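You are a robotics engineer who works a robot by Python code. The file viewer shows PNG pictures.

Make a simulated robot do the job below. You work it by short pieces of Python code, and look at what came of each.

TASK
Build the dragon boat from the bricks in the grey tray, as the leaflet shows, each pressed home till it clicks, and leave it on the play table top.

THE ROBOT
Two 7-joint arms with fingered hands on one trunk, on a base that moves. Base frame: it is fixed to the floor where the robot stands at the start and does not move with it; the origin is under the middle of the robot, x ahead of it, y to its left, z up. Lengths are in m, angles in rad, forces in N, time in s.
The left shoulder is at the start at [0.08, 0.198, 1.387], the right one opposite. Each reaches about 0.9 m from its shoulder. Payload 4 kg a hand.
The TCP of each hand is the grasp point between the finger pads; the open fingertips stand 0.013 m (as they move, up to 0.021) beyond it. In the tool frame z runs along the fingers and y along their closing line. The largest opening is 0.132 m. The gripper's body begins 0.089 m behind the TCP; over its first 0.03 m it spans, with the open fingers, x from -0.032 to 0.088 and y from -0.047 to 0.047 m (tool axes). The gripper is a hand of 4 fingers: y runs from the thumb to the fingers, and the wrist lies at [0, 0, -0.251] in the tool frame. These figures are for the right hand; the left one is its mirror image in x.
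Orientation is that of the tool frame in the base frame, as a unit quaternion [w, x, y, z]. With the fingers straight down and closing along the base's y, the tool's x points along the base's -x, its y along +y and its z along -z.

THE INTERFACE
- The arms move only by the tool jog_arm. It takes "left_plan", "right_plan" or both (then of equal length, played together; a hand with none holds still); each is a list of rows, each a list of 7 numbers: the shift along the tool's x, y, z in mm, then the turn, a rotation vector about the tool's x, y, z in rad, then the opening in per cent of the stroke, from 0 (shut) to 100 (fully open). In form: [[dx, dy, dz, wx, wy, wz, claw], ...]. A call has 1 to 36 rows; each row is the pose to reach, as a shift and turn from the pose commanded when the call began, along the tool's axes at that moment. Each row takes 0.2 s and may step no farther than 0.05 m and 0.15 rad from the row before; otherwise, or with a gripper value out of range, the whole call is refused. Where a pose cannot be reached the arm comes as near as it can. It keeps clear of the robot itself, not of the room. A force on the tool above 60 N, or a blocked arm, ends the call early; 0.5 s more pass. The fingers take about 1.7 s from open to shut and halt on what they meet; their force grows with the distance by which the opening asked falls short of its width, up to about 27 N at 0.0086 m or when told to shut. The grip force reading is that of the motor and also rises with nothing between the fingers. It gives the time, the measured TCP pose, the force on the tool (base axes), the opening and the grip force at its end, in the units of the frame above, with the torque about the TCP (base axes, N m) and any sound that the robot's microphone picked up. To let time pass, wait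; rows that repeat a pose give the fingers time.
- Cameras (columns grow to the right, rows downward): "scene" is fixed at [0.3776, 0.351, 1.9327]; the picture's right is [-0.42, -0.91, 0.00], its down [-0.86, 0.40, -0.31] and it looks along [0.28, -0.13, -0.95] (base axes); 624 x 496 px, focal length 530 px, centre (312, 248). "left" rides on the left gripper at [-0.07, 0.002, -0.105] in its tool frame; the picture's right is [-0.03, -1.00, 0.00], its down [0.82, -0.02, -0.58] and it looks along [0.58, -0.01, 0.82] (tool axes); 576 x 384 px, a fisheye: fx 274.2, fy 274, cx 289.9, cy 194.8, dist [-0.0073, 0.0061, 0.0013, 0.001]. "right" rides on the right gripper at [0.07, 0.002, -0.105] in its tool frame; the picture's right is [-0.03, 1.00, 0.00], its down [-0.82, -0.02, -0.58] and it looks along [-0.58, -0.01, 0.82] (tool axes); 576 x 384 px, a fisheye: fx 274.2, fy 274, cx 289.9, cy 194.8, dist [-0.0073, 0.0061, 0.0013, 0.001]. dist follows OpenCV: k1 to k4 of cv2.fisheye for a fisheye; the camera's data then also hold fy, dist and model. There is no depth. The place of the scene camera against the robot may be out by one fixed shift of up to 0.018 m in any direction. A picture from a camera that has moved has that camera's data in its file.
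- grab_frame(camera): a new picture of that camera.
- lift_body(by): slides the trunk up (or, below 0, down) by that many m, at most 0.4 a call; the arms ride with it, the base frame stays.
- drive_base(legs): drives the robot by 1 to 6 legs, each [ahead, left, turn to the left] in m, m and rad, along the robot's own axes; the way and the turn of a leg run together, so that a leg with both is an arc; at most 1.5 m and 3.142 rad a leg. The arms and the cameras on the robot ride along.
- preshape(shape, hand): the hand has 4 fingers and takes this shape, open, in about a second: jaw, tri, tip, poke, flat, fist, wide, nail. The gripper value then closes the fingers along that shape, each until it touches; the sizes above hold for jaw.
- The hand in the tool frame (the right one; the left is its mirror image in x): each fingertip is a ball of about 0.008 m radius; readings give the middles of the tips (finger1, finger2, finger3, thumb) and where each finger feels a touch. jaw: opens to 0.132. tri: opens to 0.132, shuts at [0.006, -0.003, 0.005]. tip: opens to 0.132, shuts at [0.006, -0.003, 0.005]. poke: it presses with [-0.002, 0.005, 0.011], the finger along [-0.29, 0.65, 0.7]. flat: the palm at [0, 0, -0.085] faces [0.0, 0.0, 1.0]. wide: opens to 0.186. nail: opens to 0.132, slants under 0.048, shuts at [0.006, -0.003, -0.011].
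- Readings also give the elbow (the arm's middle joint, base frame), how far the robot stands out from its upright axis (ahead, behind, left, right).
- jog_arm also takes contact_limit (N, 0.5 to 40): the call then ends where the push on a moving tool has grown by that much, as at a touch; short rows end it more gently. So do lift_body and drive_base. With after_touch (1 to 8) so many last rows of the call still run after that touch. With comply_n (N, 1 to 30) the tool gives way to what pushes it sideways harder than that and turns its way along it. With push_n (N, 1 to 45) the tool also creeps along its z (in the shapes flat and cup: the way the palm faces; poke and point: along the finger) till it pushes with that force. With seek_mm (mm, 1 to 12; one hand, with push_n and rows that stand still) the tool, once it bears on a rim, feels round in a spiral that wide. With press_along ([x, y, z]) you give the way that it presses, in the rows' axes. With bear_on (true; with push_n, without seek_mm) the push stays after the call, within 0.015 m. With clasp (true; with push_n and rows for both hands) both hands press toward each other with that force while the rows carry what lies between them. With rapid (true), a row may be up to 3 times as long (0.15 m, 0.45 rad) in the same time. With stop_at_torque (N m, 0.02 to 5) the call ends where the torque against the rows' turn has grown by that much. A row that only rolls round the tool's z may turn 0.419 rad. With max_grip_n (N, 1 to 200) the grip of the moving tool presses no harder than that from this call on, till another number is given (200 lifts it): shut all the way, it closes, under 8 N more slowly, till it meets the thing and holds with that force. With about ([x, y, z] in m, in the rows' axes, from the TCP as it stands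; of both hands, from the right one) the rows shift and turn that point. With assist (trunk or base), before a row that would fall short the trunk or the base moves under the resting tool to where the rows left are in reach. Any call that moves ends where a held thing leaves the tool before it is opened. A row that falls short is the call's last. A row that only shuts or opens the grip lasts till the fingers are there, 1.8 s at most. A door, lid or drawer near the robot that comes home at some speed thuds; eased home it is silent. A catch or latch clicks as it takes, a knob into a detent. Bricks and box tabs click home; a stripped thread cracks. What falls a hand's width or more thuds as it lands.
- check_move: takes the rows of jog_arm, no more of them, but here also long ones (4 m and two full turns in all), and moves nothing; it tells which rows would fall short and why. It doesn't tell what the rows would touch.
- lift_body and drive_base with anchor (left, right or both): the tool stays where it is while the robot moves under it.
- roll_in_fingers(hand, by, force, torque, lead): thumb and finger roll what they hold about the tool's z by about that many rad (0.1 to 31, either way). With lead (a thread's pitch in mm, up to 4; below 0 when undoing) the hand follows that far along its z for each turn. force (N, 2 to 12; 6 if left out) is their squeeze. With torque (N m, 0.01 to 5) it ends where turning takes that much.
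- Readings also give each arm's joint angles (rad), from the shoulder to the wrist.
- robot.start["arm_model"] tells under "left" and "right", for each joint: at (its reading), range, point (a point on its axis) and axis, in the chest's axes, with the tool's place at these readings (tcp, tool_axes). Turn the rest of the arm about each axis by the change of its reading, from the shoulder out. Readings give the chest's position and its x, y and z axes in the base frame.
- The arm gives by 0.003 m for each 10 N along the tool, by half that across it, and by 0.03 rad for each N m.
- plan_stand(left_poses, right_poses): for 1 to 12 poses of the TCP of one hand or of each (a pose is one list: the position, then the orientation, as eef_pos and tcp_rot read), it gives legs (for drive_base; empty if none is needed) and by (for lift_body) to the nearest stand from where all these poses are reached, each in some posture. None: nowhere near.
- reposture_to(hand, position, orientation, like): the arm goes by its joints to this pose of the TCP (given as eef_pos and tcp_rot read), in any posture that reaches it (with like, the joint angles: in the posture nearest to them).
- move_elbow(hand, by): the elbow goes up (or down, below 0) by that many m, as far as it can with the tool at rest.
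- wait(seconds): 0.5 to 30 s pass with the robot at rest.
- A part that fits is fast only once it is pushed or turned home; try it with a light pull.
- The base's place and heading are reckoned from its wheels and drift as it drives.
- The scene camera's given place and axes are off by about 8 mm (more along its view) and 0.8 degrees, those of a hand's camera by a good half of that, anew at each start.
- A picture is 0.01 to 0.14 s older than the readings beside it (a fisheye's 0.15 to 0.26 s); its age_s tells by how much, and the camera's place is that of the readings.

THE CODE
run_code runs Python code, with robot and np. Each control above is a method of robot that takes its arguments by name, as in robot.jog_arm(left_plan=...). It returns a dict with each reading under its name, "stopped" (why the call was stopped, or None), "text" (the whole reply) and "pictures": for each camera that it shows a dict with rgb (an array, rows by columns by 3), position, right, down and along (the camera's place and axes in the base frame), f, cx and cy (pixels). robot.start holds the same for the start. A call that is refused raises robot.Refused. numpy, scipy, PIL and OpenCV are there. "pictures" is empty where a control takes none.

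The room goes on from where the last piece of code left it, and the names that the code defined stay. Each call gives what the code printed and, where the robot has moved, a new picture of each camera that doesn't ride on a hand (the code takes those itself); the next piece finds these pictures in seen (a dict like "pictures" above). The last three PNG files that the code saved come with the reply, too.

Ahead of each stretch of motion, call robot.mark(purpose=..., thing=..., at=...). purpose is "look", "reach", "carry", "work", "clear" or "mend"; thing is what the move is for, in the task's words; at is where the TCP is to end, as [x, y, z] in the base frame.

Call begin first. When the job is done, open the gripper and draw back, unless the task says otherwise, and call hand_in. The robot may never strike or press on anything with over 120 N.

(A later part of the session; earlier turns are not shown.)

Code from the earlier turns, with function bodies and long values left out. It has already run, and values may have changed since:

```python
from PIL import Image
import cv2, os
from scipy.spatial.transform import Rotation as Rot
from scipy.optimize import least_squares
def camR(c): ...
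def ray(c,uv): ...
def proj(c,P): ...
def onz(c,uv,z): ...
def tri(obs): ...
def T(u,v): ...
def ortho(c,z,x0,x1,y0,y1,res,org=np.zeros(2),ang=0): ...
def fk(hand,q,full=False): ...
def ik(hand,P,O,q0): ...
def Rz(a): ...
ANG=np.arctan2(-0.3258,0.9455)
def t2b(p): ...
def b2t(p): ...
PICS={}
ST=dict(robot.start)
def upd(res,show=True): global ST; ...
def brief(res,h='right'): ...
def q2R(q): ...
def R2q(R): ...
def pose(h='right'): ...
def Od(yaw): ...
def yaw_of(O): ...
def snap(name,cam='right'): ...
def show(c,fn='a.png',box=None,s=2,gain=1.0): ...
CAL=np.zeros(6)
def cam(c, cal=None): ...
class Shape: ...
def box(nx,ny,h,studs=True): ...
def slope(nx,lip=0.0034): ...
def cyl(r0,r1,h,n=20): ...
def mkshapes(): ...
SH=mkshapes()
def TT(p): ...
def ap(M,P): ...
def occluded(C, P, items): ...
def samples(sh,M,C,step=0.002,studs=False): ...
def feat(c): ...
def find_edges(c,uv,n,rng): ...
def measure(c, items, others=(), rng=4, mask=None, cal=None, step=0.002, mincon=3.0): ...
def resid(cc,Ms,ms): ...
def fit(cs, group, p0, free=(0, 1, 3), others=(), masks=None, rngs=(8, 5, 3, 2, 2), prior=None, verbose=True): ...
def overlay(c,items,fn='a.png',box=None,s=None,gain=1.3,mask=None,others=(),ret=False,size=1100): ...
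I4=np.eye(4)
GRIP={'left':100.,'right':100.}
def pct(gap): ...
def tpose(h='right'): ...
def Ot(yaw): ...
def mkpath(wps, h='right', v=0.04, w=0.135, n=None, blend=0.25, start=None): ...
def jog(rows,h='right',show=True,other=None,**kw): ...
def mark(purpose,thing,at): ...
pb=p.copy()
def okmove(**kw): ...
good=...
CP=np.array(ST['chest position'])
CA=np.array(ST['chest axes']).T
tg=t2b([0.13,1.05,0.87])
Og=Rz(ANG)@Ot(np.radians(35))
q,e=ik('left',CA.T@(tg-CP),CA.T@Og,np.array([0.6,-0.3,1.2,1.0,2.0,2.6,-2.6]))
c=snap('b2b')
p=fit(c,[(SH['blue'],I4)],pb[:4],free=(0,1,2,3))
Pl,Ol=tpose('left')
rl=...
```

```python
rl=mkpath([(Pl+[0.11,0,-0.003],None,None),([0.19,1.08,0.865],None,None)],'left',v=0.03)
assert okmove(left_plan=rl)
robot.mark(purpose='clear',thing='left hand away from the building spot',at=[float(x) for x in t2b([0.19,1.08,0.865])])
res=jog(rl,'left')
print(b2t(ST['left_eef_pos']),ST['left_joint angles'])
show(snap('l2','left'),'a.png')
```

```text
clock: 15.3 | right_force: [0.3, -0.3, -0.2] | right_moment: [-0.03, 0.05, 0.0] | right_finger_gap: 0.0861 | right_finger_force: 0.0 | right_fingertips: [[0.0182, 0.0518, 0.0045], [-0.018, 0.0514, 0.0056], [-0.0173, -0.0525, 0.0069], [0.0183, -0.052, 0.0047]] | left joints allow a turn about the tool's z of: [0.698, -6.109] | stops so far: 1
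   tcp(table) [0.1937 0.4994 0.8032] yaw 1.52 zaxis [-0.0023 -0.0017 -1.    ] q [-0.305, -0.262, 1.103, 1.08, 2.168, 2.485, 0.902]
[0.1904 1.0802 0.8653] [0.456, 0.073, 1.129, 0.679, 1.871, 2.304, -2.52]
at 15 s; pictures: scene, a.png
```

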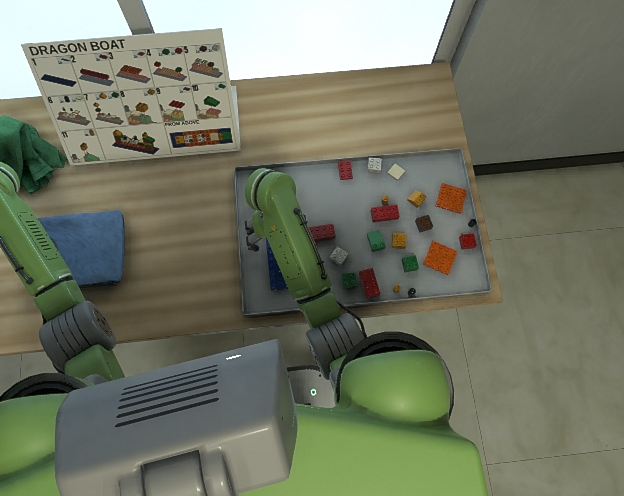

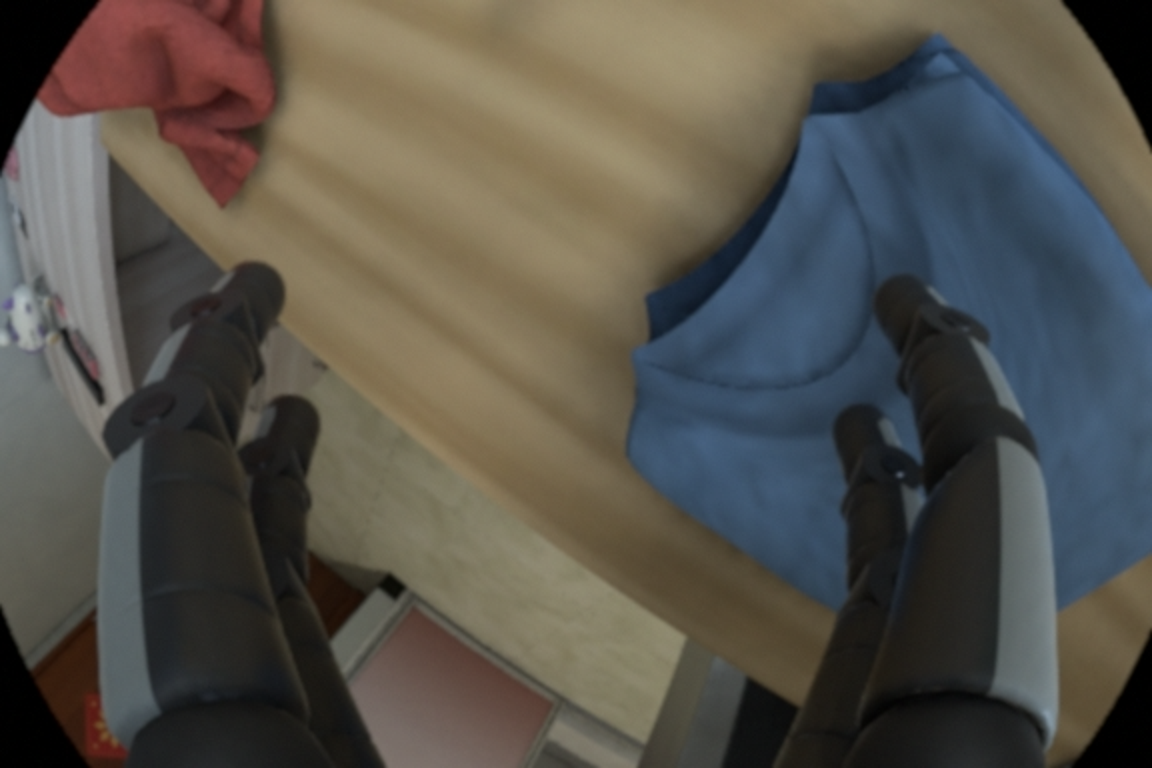

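```python
ms=[(c['O'].T@camR(c),c['O'].T@(c['position']-c['P'])) for k,c in PICS.items() if k in('d0','d1','b0','b1','b2')]
c=snap('b3'); ms.append((c['O'].T@camR(c),c['O'].T@(c['position']-c['P'])))
for a,b in ms: print(Rot.from_matrix(a).as_rotvec(),b)
MR=Rot.from_matrix([a for a,b in ms]).mean().as_matrix(); MP=np.mean([b for a,b in ms],0)
def toolcam(c,cal=None):
    cal=CAL if cal is None else cal
    d=dict(c); R=MR@Rot.from_rotvec(cal[:3]).as_matrix(); d['position']=MP+MR@cal[3:]; d['right'],d['down'],d['along']=R.T; return d
def toolM(c):
    Rg=Rot.from_matrix(camR(c)).as_matrix(); O=Rg@MR.T; M=np.eye(4); M[:3,:3]=Rz(ANG).T@O; M[:3,3]=b2t(c['position']-O@MP); return M
def sphere_pts(C,P,r,n=36):
    d=P-C; L=np.linalg.norm(d); d=d/L; a=np.cross(d,[0,0,1.]); a/=np.linalg.norm(a); b=np.cross(d,a); t=np.arange(n)*2*np.pi/n
    return P-d*r*r/L+r*np.sqrt(1-r*r/L/L)*(np.outer(np.cos(t),a)+np.outer(np.sin(t),b))
def tipview(c,tips,fn,r=0.008):
    tc=toolcam(c); ims=[]
    for P in tips:
        uv=proj(tc,sphere_pts(tc['position'],np.array(P),r)); u,v=proj(tc,P)[0].round().astype(int); s=6
        im=cv2.resize(np.clip(c['rgb'][v-35:v+35,u-35:u+35]*1.8,0,255).astype(np.uint8),None,fx=s,fy=s,interpolation=cv2.INTER_CUBIC)
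        for a,b in uv: cv2.circle(im,(int((a-u+35.5)*s),int((b-v+35.5)*s)),1,(0,255,255),-1)
        ims.append(im)
    Image.fromarray(np.hstack(ims)).save(fn)
def jawtips(y): return [(0.018,y,0.005),(-0.018,y,0.005),(-0.018,-y,0.005),(0.018,-y,0.005)]
tipview(PICS['d1'],jawtips(0.074),'a.png'); tipview(c,jawtips(0.052),'b.png')
p=fit(c,[(SH['blue'],I4)],pb[:4],free=(0,1,2,3))
```

```text
[-0.4737 -0.4912  1.5427] [ 0.07    0.0035 -0.1046]
[-0.4766 -0.4884  1.5421] [ 0.0697  0.0024 -0.1057]
[-0.4782 -0.4928  1.5429] [ 0.0698  0.0041 -0.104 ]
[-0.477  -0.4921  1.5439] [ 0.0695  0.0025 -0.105 ]
[-0.4767 -0.492   1.5437] [ 0.0685  0.0041 -0.1057]
[-0.4773 -0.4905  1.5444] [ 0.0684  0.0039 -0.1057]
fit mm [195.77 500.64 758.29] deg [1.17 0.   0.  ] n 212 med|r| 0.13
at 15 s; pictures: a.png, b.png
```

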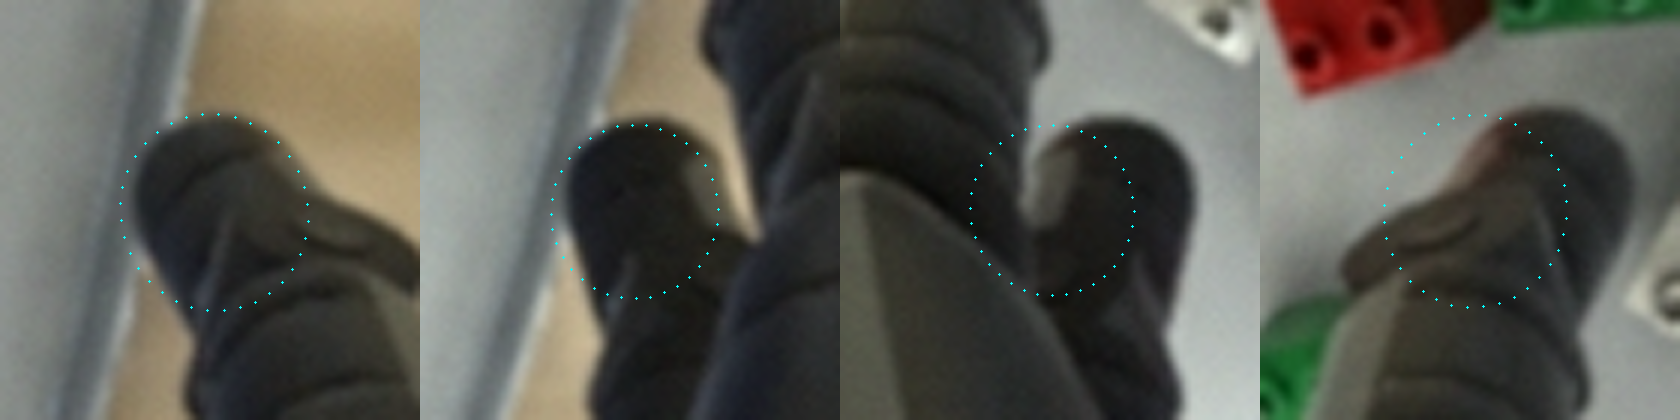

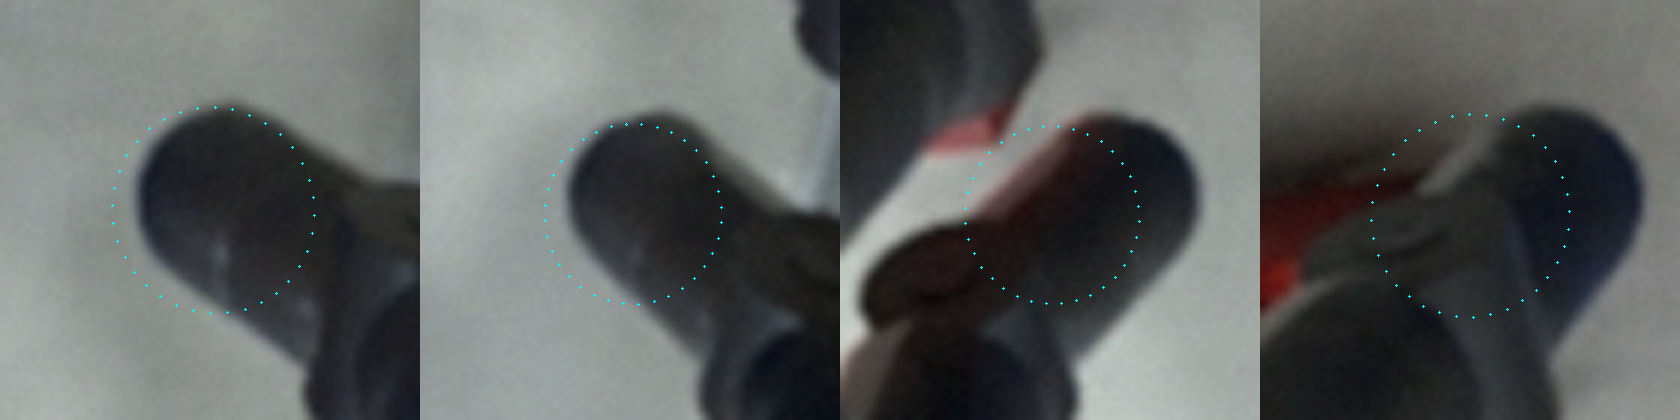

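```python
def tip_edges(c,tips,r=0.0075,cal=None,rng=5):
    tc=toolcam(c,cal); out=[]
    for P in tips:
        P=np.array(P); S=sphere_pts(tc['position'],P,r,72); uv=proj(tc,S); c0=proj(tc,P)[0]
        n=uv-c0; n/=np.linalg.norm(n,axis=1)[:,None]
        dirn=np.array([-np.sign(P[1])*0.75,-0.66]); ok=n@dirn>0.35
        d,m=find_edges(c,uv[ok],n[ok],rng); out.append((uv[ok]+n[ok]*d[:,None],np.clip(m/8,0,1)))
    return out
def tip_res(c,tips,E,r,cal):
    tc=toolcam(c,cal); R=[]
    for P,(q,w) in zip(tips,E):
        d=ray(tc,q); v=np.array(P)-tc['position']; L=np.linalg.norm(v)
        R.append((np.arccos(np.clip(d@v/L,-1,1))-np.arcsin(r/L))*274*w)
    return np.concatenate(R)
tp=[('d0',0.0739),('d1',0.0739),('b1',0.0615),('b3',0.0515)]
x=np.array([-0.0035,0,0,0.0075,-0.001,-0.001,-0.001])
for it in range(4):
    def tips_(y,k,x): return jawtips(y+x[4+k])
    K=[0,0,1,2]
    Es=[tip_edges(PICS[n],tips_(y,k,x),x[3],np.r_[0,0,0,x[:3]],rng=5 if it<2 else 2.5) for (n,y),k in zip(tp,K)]
    s=least_squares(lambda x:np.concatenate([tip_res(PICS[n],tips_(y,k,x),E,x[3],np.r_[0,0,0,x[:3]]) for (n,y),k,E in zip(tp,K,Es)]),x,loss='cauchy',f_scale=0.5,x_scale=0.001); x=s.x
    print(x*1000,np.median(np.abs(s.fun)),'in tool',MR@x[:3]*1000)
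CAL=np.r_[0,0,0,x[:3]]
tipview(PICS['d1'],tips_(0.0739,0,x),'a.png',x[3]); tipview(PICS['b3'],tips_(0.0515,2,x),'b.png',x[3])
```

```text
[-4.0512  1.141  -2.8136  7.718  -1.4335 -1.5834 -0.7295] 0.15248897978937773 in tool [ 0.8069 -4.0282 -2.9585]
[-4.0462  1.1755 -2.6065  7.612  -1.6377 -1.7869 -0.9159] 0.13100830943309205 in tool [ 0.6591 -4.0274 -2.8094]
[-4.0438  1.1698 -2.5648  7.6073 -1.6628 -1.8113 -0.9357] 0.13123377392039082 in tool [ 0.6396 -4.0256 -2.772 ]
[-4.0434  1.1685 -2.5678  7.6103 -1.6585 -1.8061 -0.931 ] 0.12881997944518436 in tool [ 0.6424 -4.0251 -2.7737]
at 15 s; pictures: a.png, b.png
```

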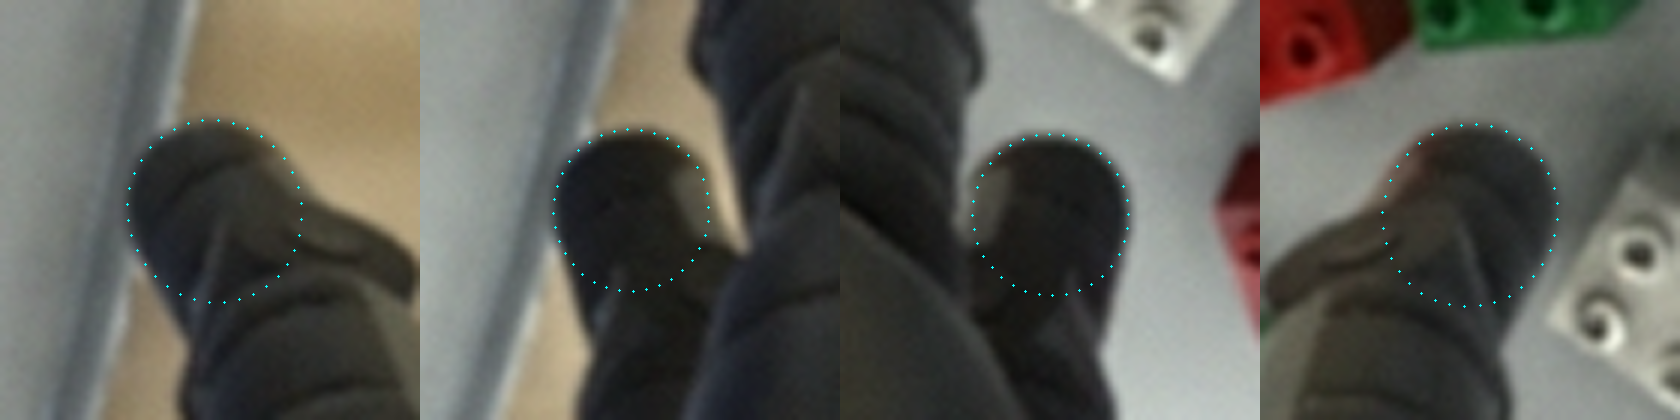

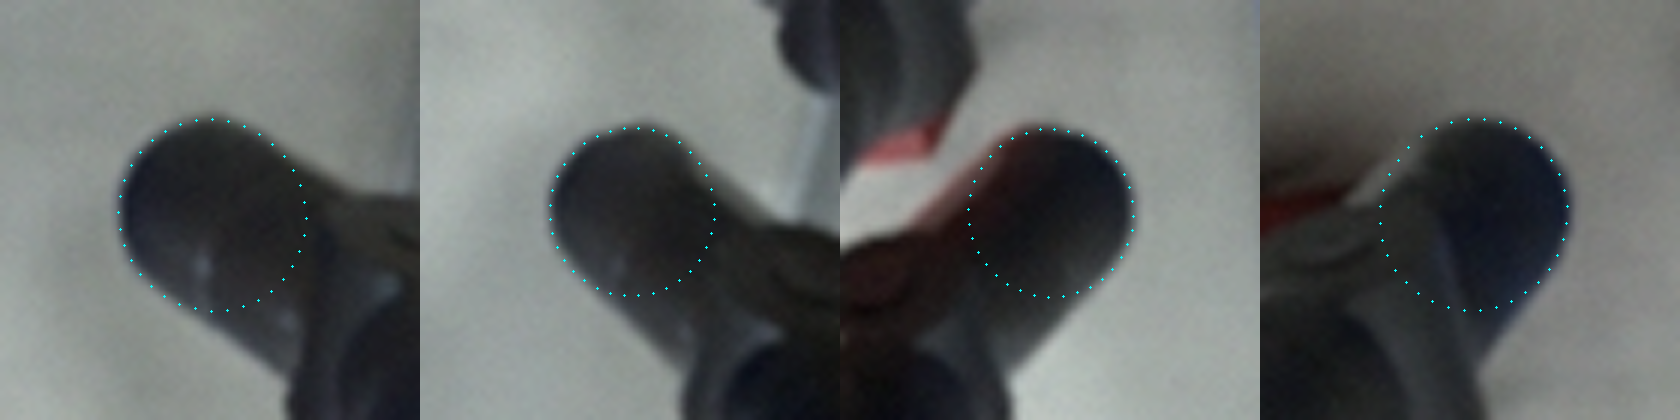

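```python
def st(c): M=toolM(c); return M[:3,3],M[:3,:3]
c=PICS['b3']; p=fit(c,[(SH['blue'],I4)],[0.195,0.4965,0.761,pb[3]],free=(0,1,2,3)); print(st(c))
P0,O0=st(c)
rows=mkpath([([p[0],p[1],p[2]+0.019],Ot(p[3]),None)],start=(P0,O0),v=0.012)
last=np.array(rows[-1])
for k in range(1,7): rows.append(list(last+[0,0,2*k,0,0,0,0]))
print(np.array(rows))
mark('reach','blue base plate',[p[0],p[1],p[2]+0.013])
res=jog(rows,contact_limit=3)
c=snap('b4'); show(c,'a.png',gain=1.3); print(st(c)[0])
p=fit(c,[(SH['blue'],I4)],p,free=(0,1,2,3)); print('plate in tool',(np.linalg.inv(toolM(c))@TT(p))[:3,3])
```

```text
fit mm [195.24 496.61 761.07] deg [1.17 0.   0.  ] n 212 med|r| 0.14
(array([0.1946, 0.5001, 0.8038]), array([[-0.9997, -0.0258, -0.0017],
       [-0.0258,  0.9997, -0.0011],
       [ 0.0017, -0.0011, -1.    ]]))
[[-0.1864 -1.0062  6.9248 -0.0003 -0.0005  0.0016 66.6667]
 [-0.4526 -2.4436 16.8174 -0.0008 -0.0012  0.0039 66.6667]
 [-0.6386 -3.4481 23.7307 -0.0011 -0.0017  0.0055 66.6667]
 [-0.6386 -3.4481 25.7307 -0.0011 -0.0017  0.0055 66.6667]
 [-0.6386 -3.4481 27.7307 -0.0011 -0.0017  0.0055 66.6667]
 [-0.6386 -3.4481 29.7307 -0.0011 -0.0017  0.0055 66.6667]
 [-0.6386 -3.4481 31.7307 -0.0011 -0.0017  0.0055 66.6667]
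 [-0.6386 -3.4481 33.7307 -0.0011 -0.0017  0.0055 66.6667]
 [-0.6386 -3.4481 35.7307 -0.0011 -0.0017  0.0055 66.6667]]
clock: 17.9 | right_force: [-5.2, 0.3, 22.5] | right_moment: [0.15, 0.04, 0.25] | right_finger_gap: 0.0862 | right_finger_force: 0.0 | right_fingertips: [[0.0184, 0.0528, 0.0051], [-0.0184, 0.053, 0.0045], [-0.0178, -0.054, 0.0049], [0.0183, -0.052, 0.0047]] | right_touch: [[0.0176, 0.0563, 0.014], [-0.0182, 0.0552, 0.0145], [-0.018, -0.0579, 0.0126], -] | right joints allow a turn about the tool's z of: [2.269, -4.189] | stops so far: 1
   tcp(table) [0.1957 0.4973 0.7768] yaw 1.18 zaxis [ 0.0105  0.0024 -0.9999] q [-0.293, -0.232, 0.993, 1.117, 2.25, 2.379, 0.976]
[0.1956 0.4958 0.7781]
fit mm [194.69 495.53 761.55] deg [1.33 0.   0.  ] n 202 med|r| 0.12
plate in tool [ 0.001  -0.0004  0.0165]
at 18 s; pictures: scene, a.png
```

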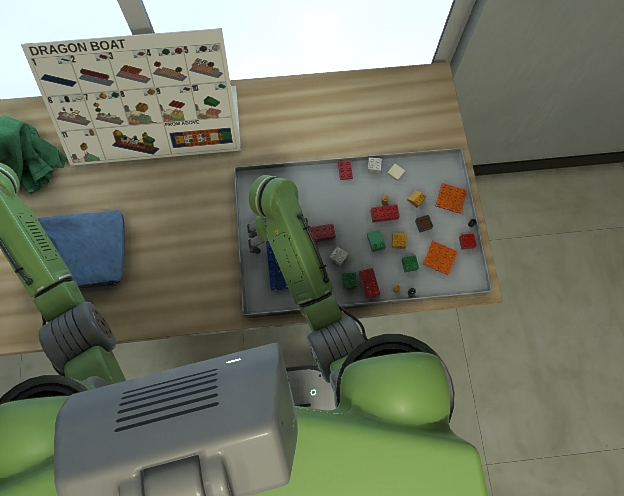

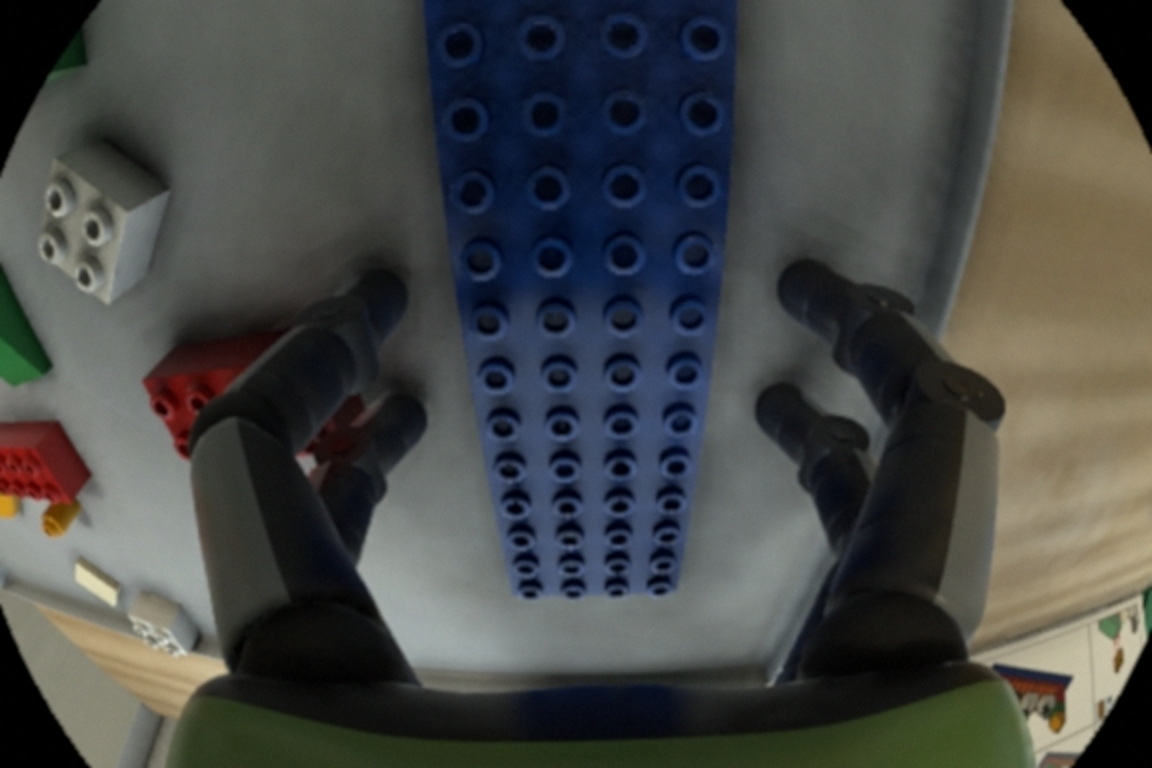

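```python
print(res['text']); print(res['stopped'])
rows=[[0,0,-4,0,0,0,GRIP['right']],[0,0,-8.5,0,0,0,GRIP['right']],[0,0,-8.5,0,0,0,GRIP['right']]]
res=jog(rows)
```

```text
clock: 17.9
left_eef_pos: [0.9567, 0.8109, 0.8651]
left_tcp_rot: [0.001, -0.079, 0.976, 0.205]
left_force: [-0.4, 0.6, 0.1]
left_moment: [-0.01, -0.02, 0.03]
left_finger_gap: 0.1317
left_finger_force: 0.0
left_shape: jaw
left_fingertips: [[-0.0181, 0.0737, 0.005], [0.0177, 0.0745, 0.0047], [0.0181, -0.0748, 0.0054], [-0.0181, -0.0742, 0.0055]]
left_joint angles: [0.454, 0.075, 1.129, 0.677, 1.871, 2.304, -2.52]
left_elbow: [0.6651, 0.6657, 1.0357]
right_eef_pos: [0.7733, 0.2584, 0.7768]
right_tcp_rot: [0.005, 0.155, 0.988, 0.002]
right_force: [-5.2, 0.3, 22.5]
right_moment: [0.15, 0.04, 0.25]
right_finger_gap: 0.0862
right_finger_force: 0.0
right_shape: jaw
right_fingertips: [[0.0184, 0.0528, 0.0051], [-0.0184, 0.053, 0.0045], [-0.0178, -0.054, 0.0049], [0.0183, -0.052, 0.0047]]
right_touch: [[0.0176, 0.0563, 0.014], [-0.0182, 0.0552, 0.0145], [-0.018, -0.0579, 0.0126], -]
right_joint angles: [-0.293, -0.232, 0.993, 1.117, 2.25, 2.379, 0.976]
right_elbow: [0.468, 0.2626, 0.9727]
right joints allow a turn about the tool's z of: [2.269, -4.189]
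trunk travel left (down, up): [-0.638, 0.202]
robot x, y, heading: [0.3491, 0.4727, -0.308]
stands out: [0.585, 0.275, 0.589, 0.281]
chest position: [0.3505, 0.4762, 1.2321]
chest axes: [[0.953, -0.303, -0.0001], [0.303, 0.953, -0.0012], [0.0005, 0.0011, 1.0]]
stops so far: 1
None
clock: 18.8 | right_force: [0.3, 0.4, 3.4] | right_moment: [0.01, -0.04, 0.06] | right_finger_gap: 0.0865 | right_finger_force: 0.0 | right_fingertips: [[0.0179, 0.0515, 0.0048], [-0.0178, 0.0519, 0.0054], [-0.0172, -0.0522, 0.005], [0.0183, -0.052, 0.0047]] | right joints allow a turn about the tool's z of: [2.269, -4.189] | stops so far: 1
   tcp(table) [0.1949 0.4951 0.7772] yaw 1.07 zaxis [ 0.002  -0.0003 -1.    ] q [-0.293, -0.241, 1.005, 1.115, 2.236, 2.396, 0.965]
at 19 s; pictures: scene
```

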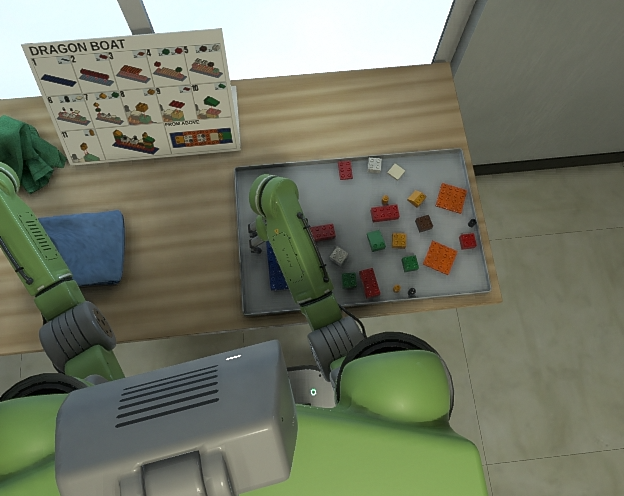

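```python
res=jog([[0,0,-1.2,0,0,0,GRIP['right']],[0,0,-1.2,0,0,0,0]],max_grip_n=12)
c=snap('b5'); show(c,'a.png',gain=1.3)
p=fit(c,[(SH['blue'],I4)],p,free=(0,1,2,3)); print('plate in tool',(np.linalg.inv(toolM(c))@TT(p))[:3,3])
```

```text
clock: 21.0 | right_force: [-2.2, 0.6, 7.4] | right_moment: [-0.1, 0.04, 0.0] | right_finger_gap: 0.0435 | right_finger_force: 0.0 | right_fingertips: [[0.0174, 0.0307, 0.0053], [-0.018, 0.0312, 0.0054], [-0.0184, -0.0318, 0.0051], [0.0179, -0.0277, 0.0059]] | right joints allow a turn about the tool's z of: [2.269, -4.189] | stops so far: 1
   tcp(table) [0.1948 0.4957 0.784 ] yaw 0.82 zaxis [ 0.0017 -0.0023 -1.    ] q [-0.297, -0.241, 1.023, 1.108, 2.218, 2.416, 0.955]
fit mm [195.32 496.31 761.42] deg [1.43 0.   0.  ] n 174 med|r| 0.12
plate in tool [-0.0012 -0.0006  0.0231]
at 21 s; pictures: scene, a.png
```

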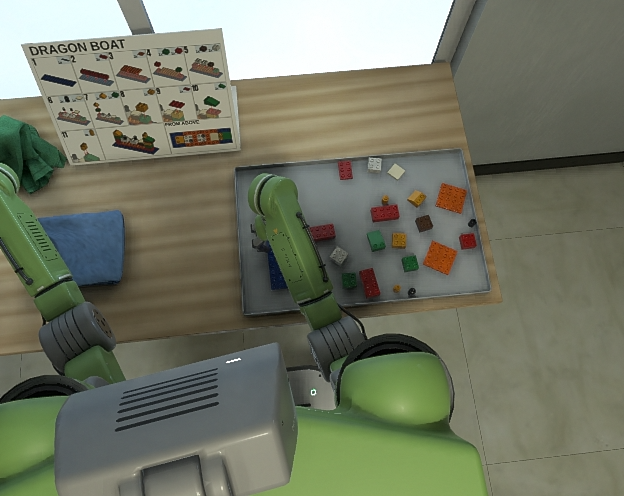

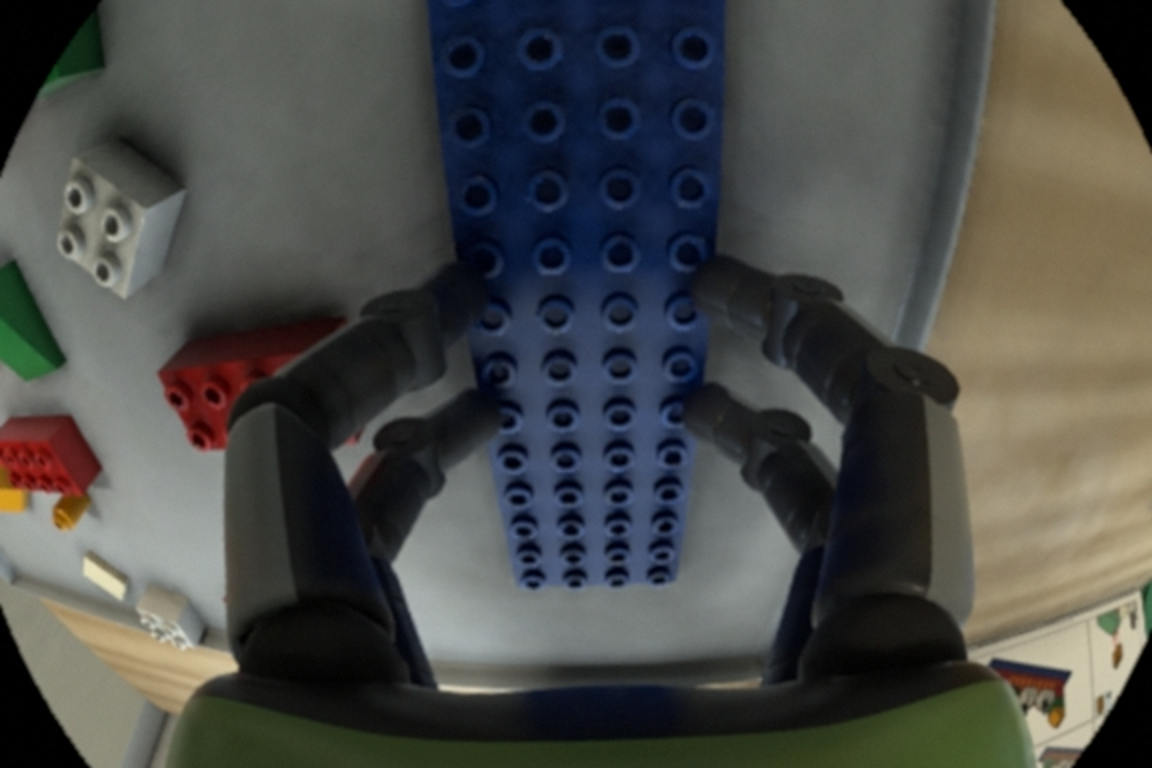

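```python
print(res['text'])
c=snap('b6'); show(c,'a.png',box=(170,110,420,260),s=6,gain=2.0)
show(PICS['b4'],'b.png',box=(170,110,470,260),s=5,gain=2.0)
show(PICS['b3'],'c.png',box=(0,50,130,320),s=4,gain=1.5)
```

```text
clock: 21.0
left_eef_pos: [0.9567, 0.8105, 0.8657]
left_tcp_rot: [0.001, -0.078, 0.975, 0.206]
left_force: [0.5, -0.9, 0.0]
left_moment: [0.0, 0.01, 0.01]
left_finger_gap: 0.1317
left_finger_force: 0.1
left_shape: jaw
left_fingertips: [[-0.0181, 0.0737, 0.005], [0.0177, 0.0745, 0.0047], [0.0181, -0.0748, 0.0054], [-0.0181, -0.0742, 0.0055]]
left_joint angles: [0.456, 0.073, 1.129, 0.677, 1.871, 2.304, -2.52]
left_elbow: [0.6649, 0.6652, 1.0389]
right_eef_pos: [0.772, 0.2572, 0.784]
right_tcp_rot: [0.001, 0.158, 0.987, -0.001]
right_force: [-2.2, 0.6, 7.4]
right_moment: [-0.1, 0.04, 0.0]
right_finger_gap: 0.0435
right_finger_force: 0.0
right_shape: jaw
right_fingertips: [[0.0174, 0.0307, 0.0053], [-0.018, 0.0312, 0.0054], [-0.0184, -0.0318, 0.0051], [0.0179, -0.0277, 0.0059]]
right_joint angles: [-0.297, -0.241, 1.023, 1.108, 2.218, 2.416, 0.955]
right_elbow: [0.4672, 0.2614, 0.9747]
right joints allow a turn about the tool's z of: [2.269, -4.189]
trunk travel left (down, up): [-0.638, 0.202]
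robot x, y, heading: [0.349, 0.4727, -0.308]
stands out: [0.585, 0.275, 0.589, 0.281]
chest position: [0.3496, 0.4757, 1.232]
chest axes: [[0.953, -0.3031, -0.0003], [0.3031, 0.953, -0.001], [0.0006, 0.0009, 1.0]]
stops so far: 1
at 21 s; pictures: a.png, b.png, c.png
```

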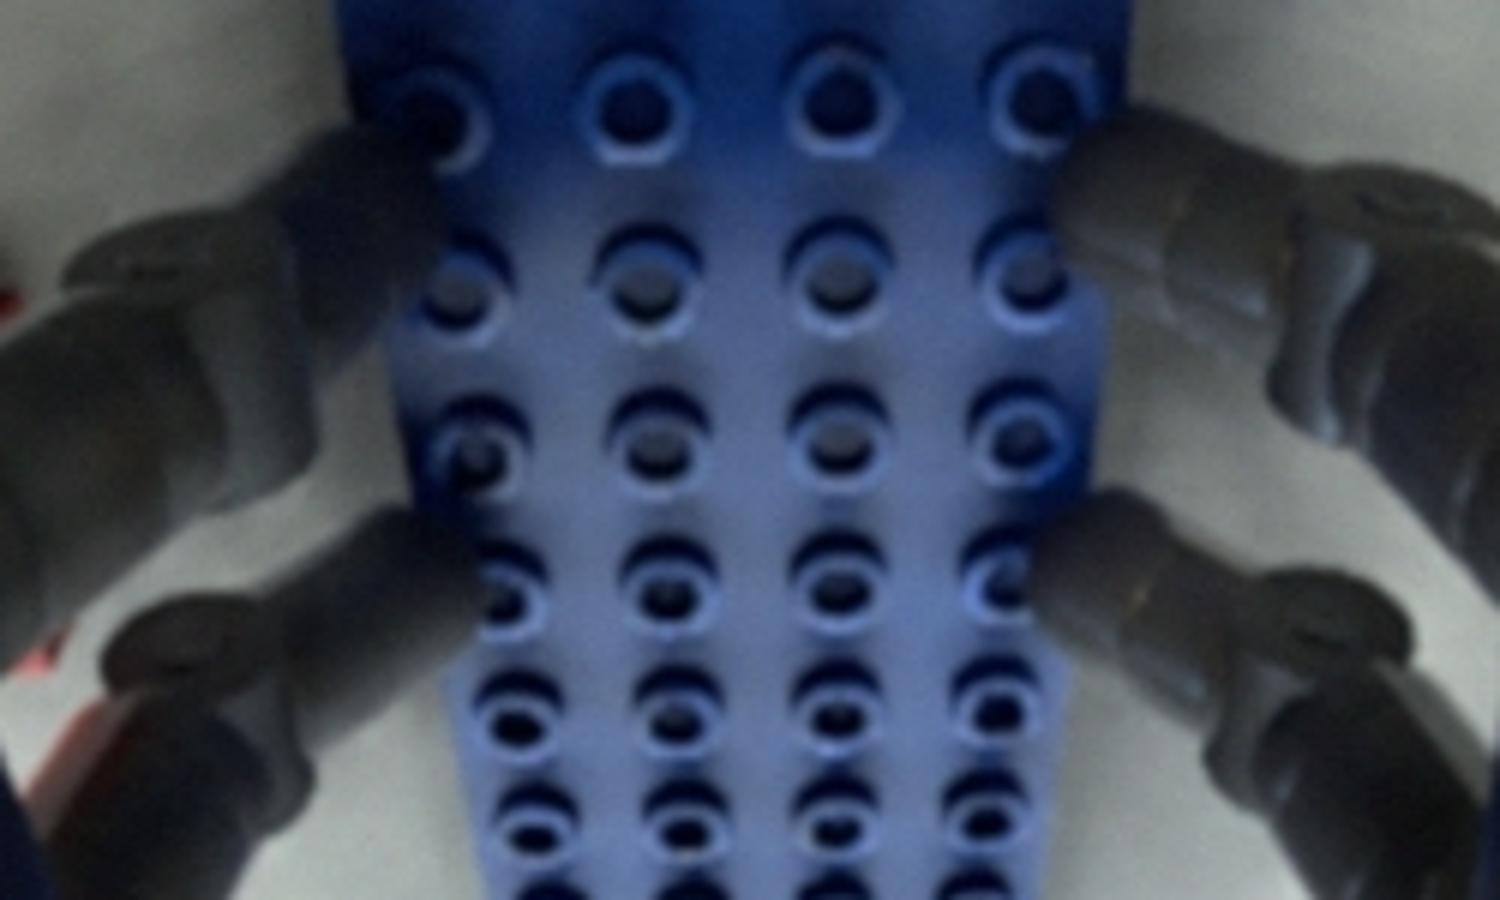

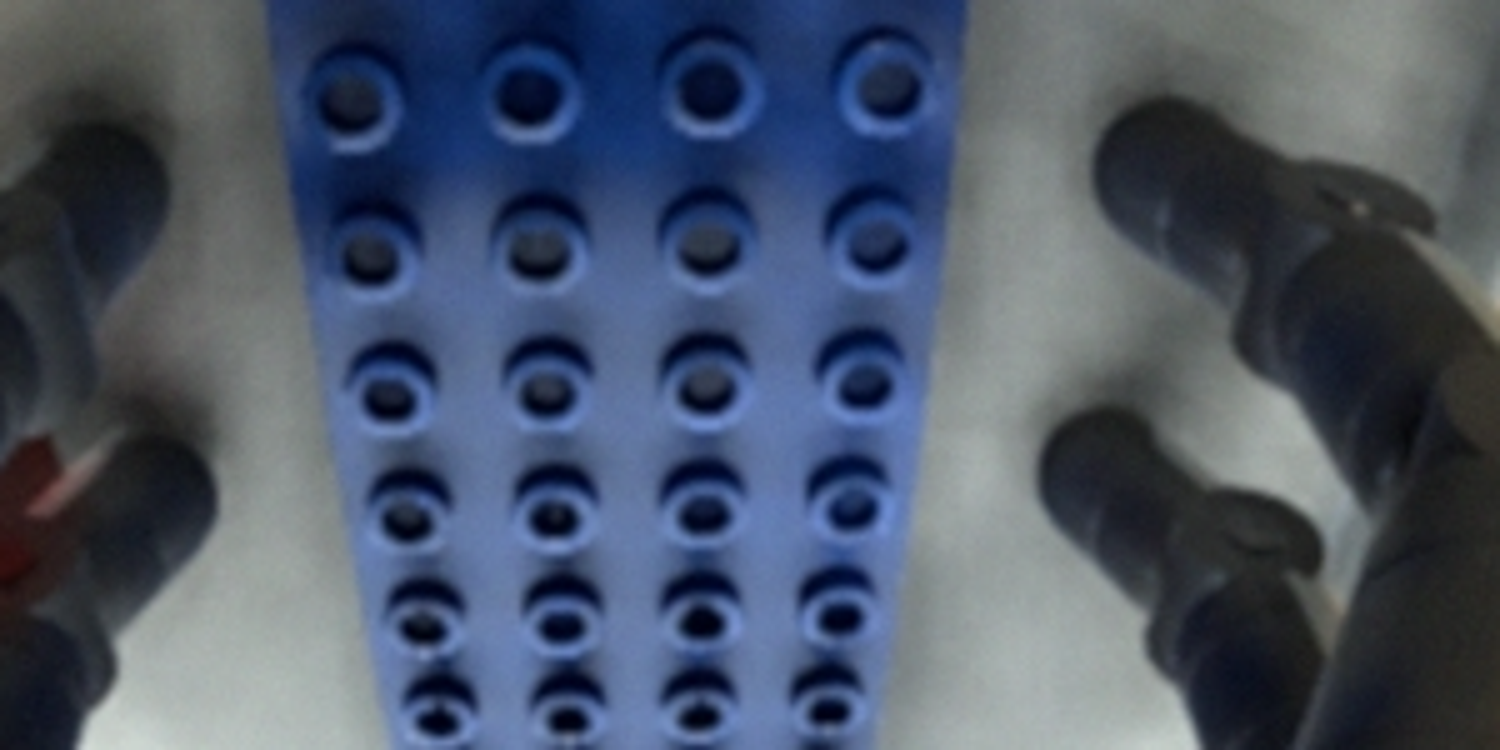

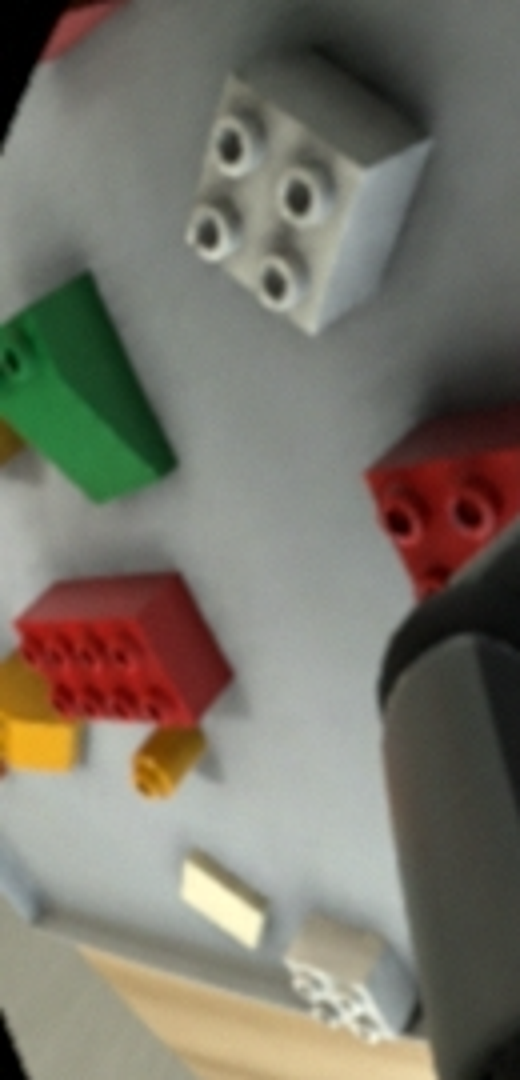

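```python
CAL=np.r_[0,0,0,MR.T@np.array([0.0008,-0.004,-0.0045])]
def onx(c,uv,x):
    tc=toolcam(c); d=ray(tc,np.array(uv)/2-0.25)[0]; return tc['position']+d*(x-tc['position'][0])/d[0]
for nm,L in [('d1',[(915,303),(957,382)]),('b1',[(902,301),(975,392)]),('b4',[(885,298),(960,388)]),('b5',[(806,290),(914,372)])]:
    print(nm,[np.round(onx(PICS[nm],uv,0.027)*1000,1) for uv in L])
def fmask(c,dil=3):
    I=cv2.GaussianBlur(c['rgb'].astype(np.float32),(0,0),1.0); mx=I.max(2); mn=I.min(2)
    m=((mx<62)&(mx-mn<20)).astype(np.uint8); m=cv2.morphologyEx(m,cv2.MORPH_OPEN,np.ones((5,5)))
    n,lab=cv2.connectedComponents(m); keep=[l for l in np.unique(lab[325:345,90:500]) if l>0]
    m=np.isin(lab,keep).astype(np.uint8); m=cv2.morphologyEx(m,cv2.MORPH_CLOSE,cv2.getStructuringElement(cv2.MORPH_ELLIPSE,(9,9))); m[335:]=1
    return cv2.dilate(m,cv2.getStructuringElement(cv2.MORPH_ELLIPSE,(2*dil+1,2*dil+1)))>0
# bricks: fit in single pictures, with free z
c=PICS['b4']
W=onz(cam(c),np.array([[95,237]])/2+[0,-2],0.782)[0]; print(W)
pw=fit(c,[(SH['22'],I4)],[0.155,0.365,0.763,0.7],rngs=(10,8,5,3,2))
pw=fit(c,[(SH['22'],I4)],pw,free=(0,1,2,3),rngs=(3,2,2))
overlay(c,[(SH['22'],TT(pw))],'a.png',size=800)
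p=fit(c,[(SH['blue'],I4)],p,free=(0,1,2,3),masks=fmask(c))
overlay(c,[(SH['blue'],TT(p))],'b.png',box=(180,0,420,310),mask=fmask(c))
show(PICS['b0'],'c.png',box=(0,150,130,310),s=7,gain=1.4)
```

```text
d1 [array([ 27. ,  66.6, -20.4]), array([ 27. ,  58.7, -48.7])]
b1 [array([ 27. ,  63.6, -19.8]), array([ 27. ,  60.8, -51.6])]
b4 [array([ 27. ,  59.9, -18.7]), array([ 27. ,  58.3, -50.4])]
b5 [array([ 27. ,  42.6, -16.2]), array([ 27. ,  51.4, -45.7])]
[0.1488 0.3669 0.782 ]
fit mm [153.21 365.37 763.  ] deg [43.05  0.    0.  ] n 40 med|r| 0.72
fit mm [153.34 363.88 761.7 ] deg [43.14  0.    0.  ] n 41 med|r| 0.66
fit mm [207.41 498.23 755.  ] deg [1.28 0.   0.  ] n 141 med|r| 0.16
at 21 s; pictures: a.png, b.png, c.png
```

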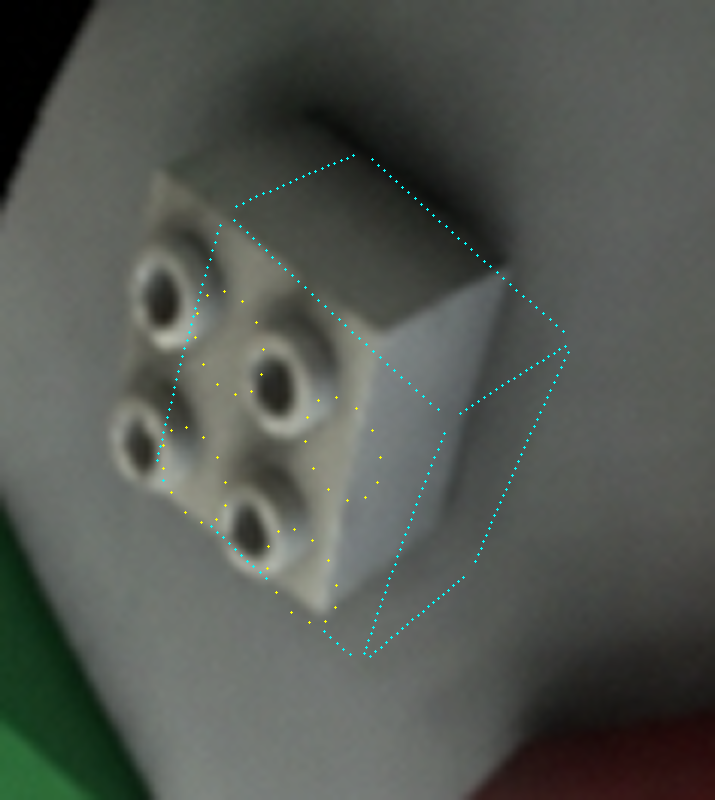

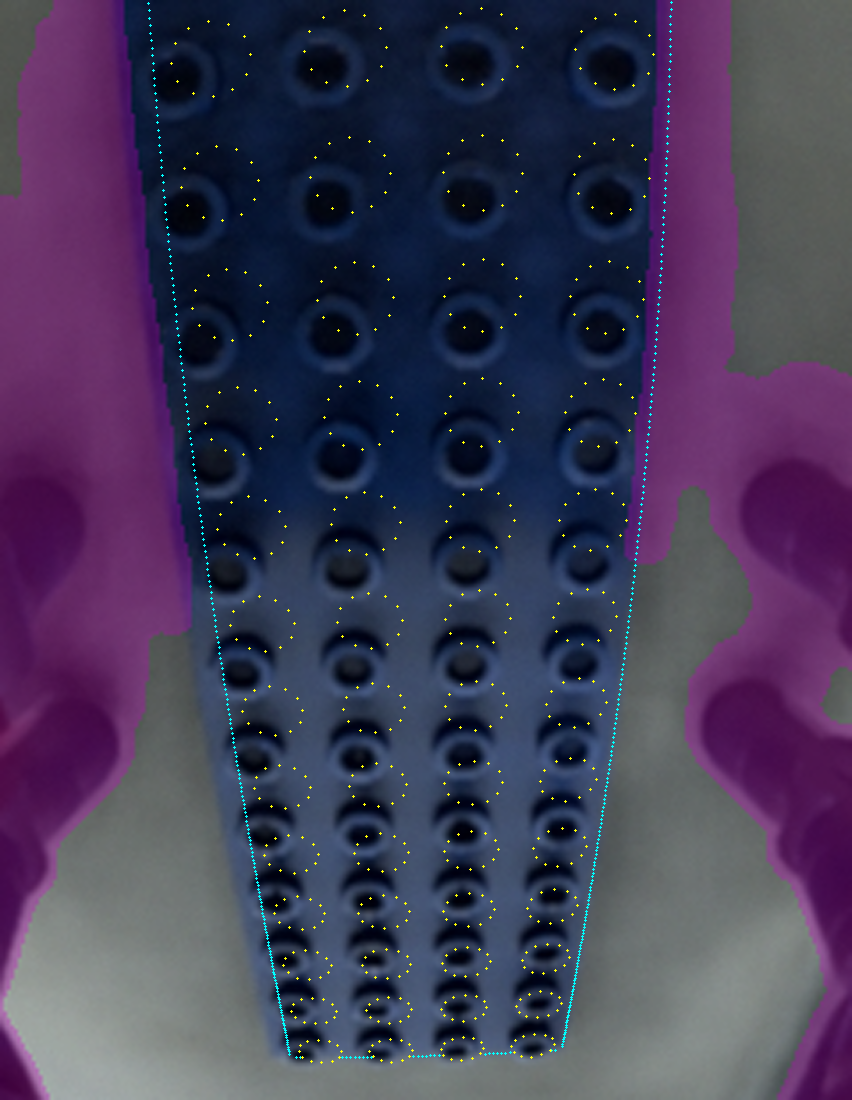

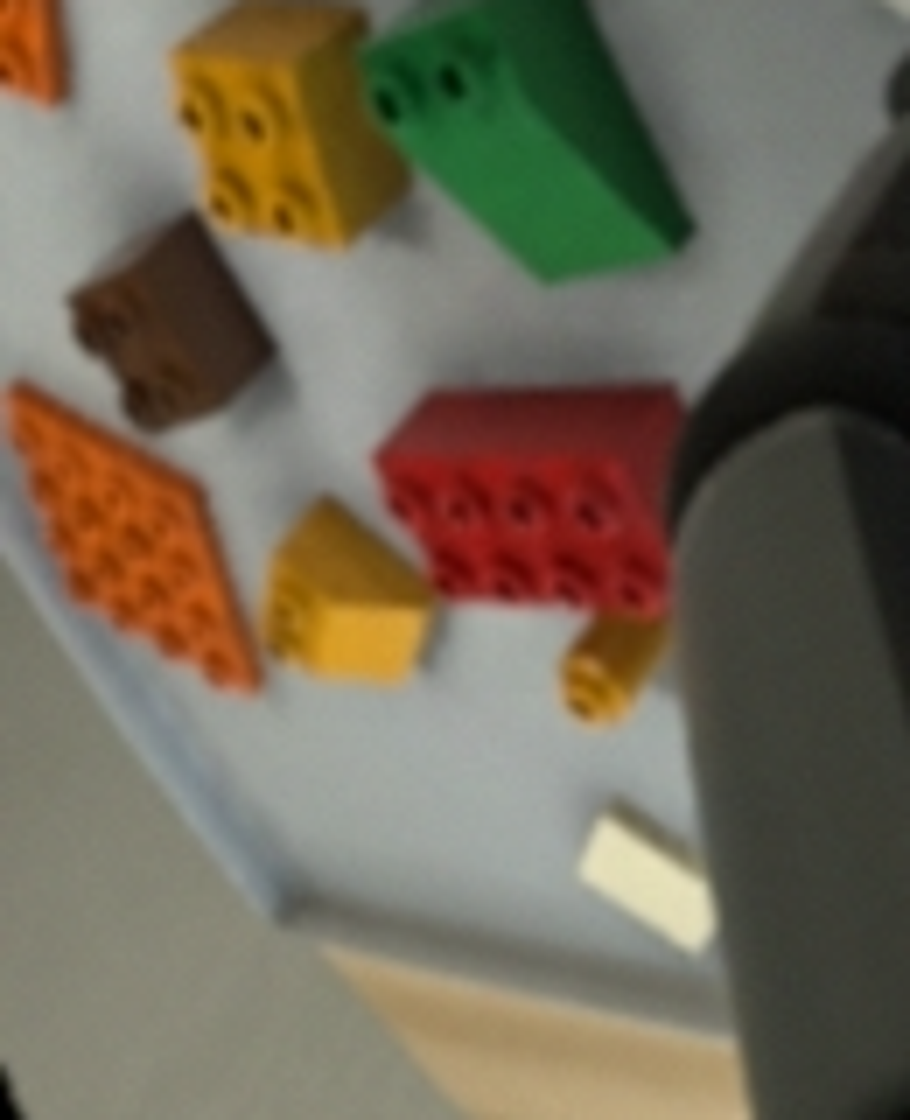

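```python
mark('mend','blue base plate',[0.195,0.4965,0.778])
g=pct(0.076)
res=jog([[0,0,-7,0,0,0,pct(0.0435)],[0,0,-7,0,0,0,g]])
res=jog([[0,0,4,0,0,0,g]]+[[0,0,5,0,0,0,g]]*5,push_n=4)
c=snap('b7'); show(c,'a.png',gain=1.3)
p=fit(c,[(SH['blue'],I4)],[0.195,0.4965,0.763,0.023],free=(0,1,2,3),rngs=(5,3,2,2)); print('plate in tool',(np.linalg.inv(toolM(c))@TT(p))[:3,3])
```

```text
clock: 23.0 | right_force: [-1.0, 0.3, -0.5] | right_moment: [0.01, 0.06, 0.0] | right_finger_gap: 0.0749 | right_finger_force: 0.1 | right_fingertips: [[0.0178, 0.0455, 0.0053], [-0.0178, 0.0461, 0.0058], [-0.0183, -0.0459, 0.0045], [0.0193, -0.0459, 0.0049]] | right joints allow a turn about the tool's z of: [2.269, -4.189] | stops so far: 1
   tcp(table) [0.1936 0.4954 0.7878] yaw 0.95 zaxis [ 0.  0. -1.] q [-0.295, -0.25, 1.035, 1.11, 2.21, 2.429, 0.942]
clock: 24.6 | right_force: [-0.4, 0.8, 3.0] | right_mean force: [-0.7, 0.26, 4.02] | right_moment: [-0.02, 0.02, 0.0] | right_finger_gap: 0.0757 | right_finger_force: 0.0 | right_fingertips: [[0.0175, 0.047, 0.0047], [-0.0178, 0.0461, 0.0058], [-0.0183, -0.0459, 0.0045], [0.0193, -0.0459, 0.0049]] | right joints allow a turn about the tool's z of: [2.269, -4.189] | stops so far: 1
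   tcp(table) [0.1946 0.497  0.7774] yaw 0.95 zaxis [ 0.0023  0.0017 -1.    ] q [-0.295, -0.241, 1.002, 1.119, 2.236, 2.398, 0.967]
fit mm [196.08 495.82 763.21] deg [1.46 0.   0.  ] n 206 med|r| 0.11
plate in tool [-0.0021 -0.0006  0.0155]
at 25 s; pictures: scene, a.png
```

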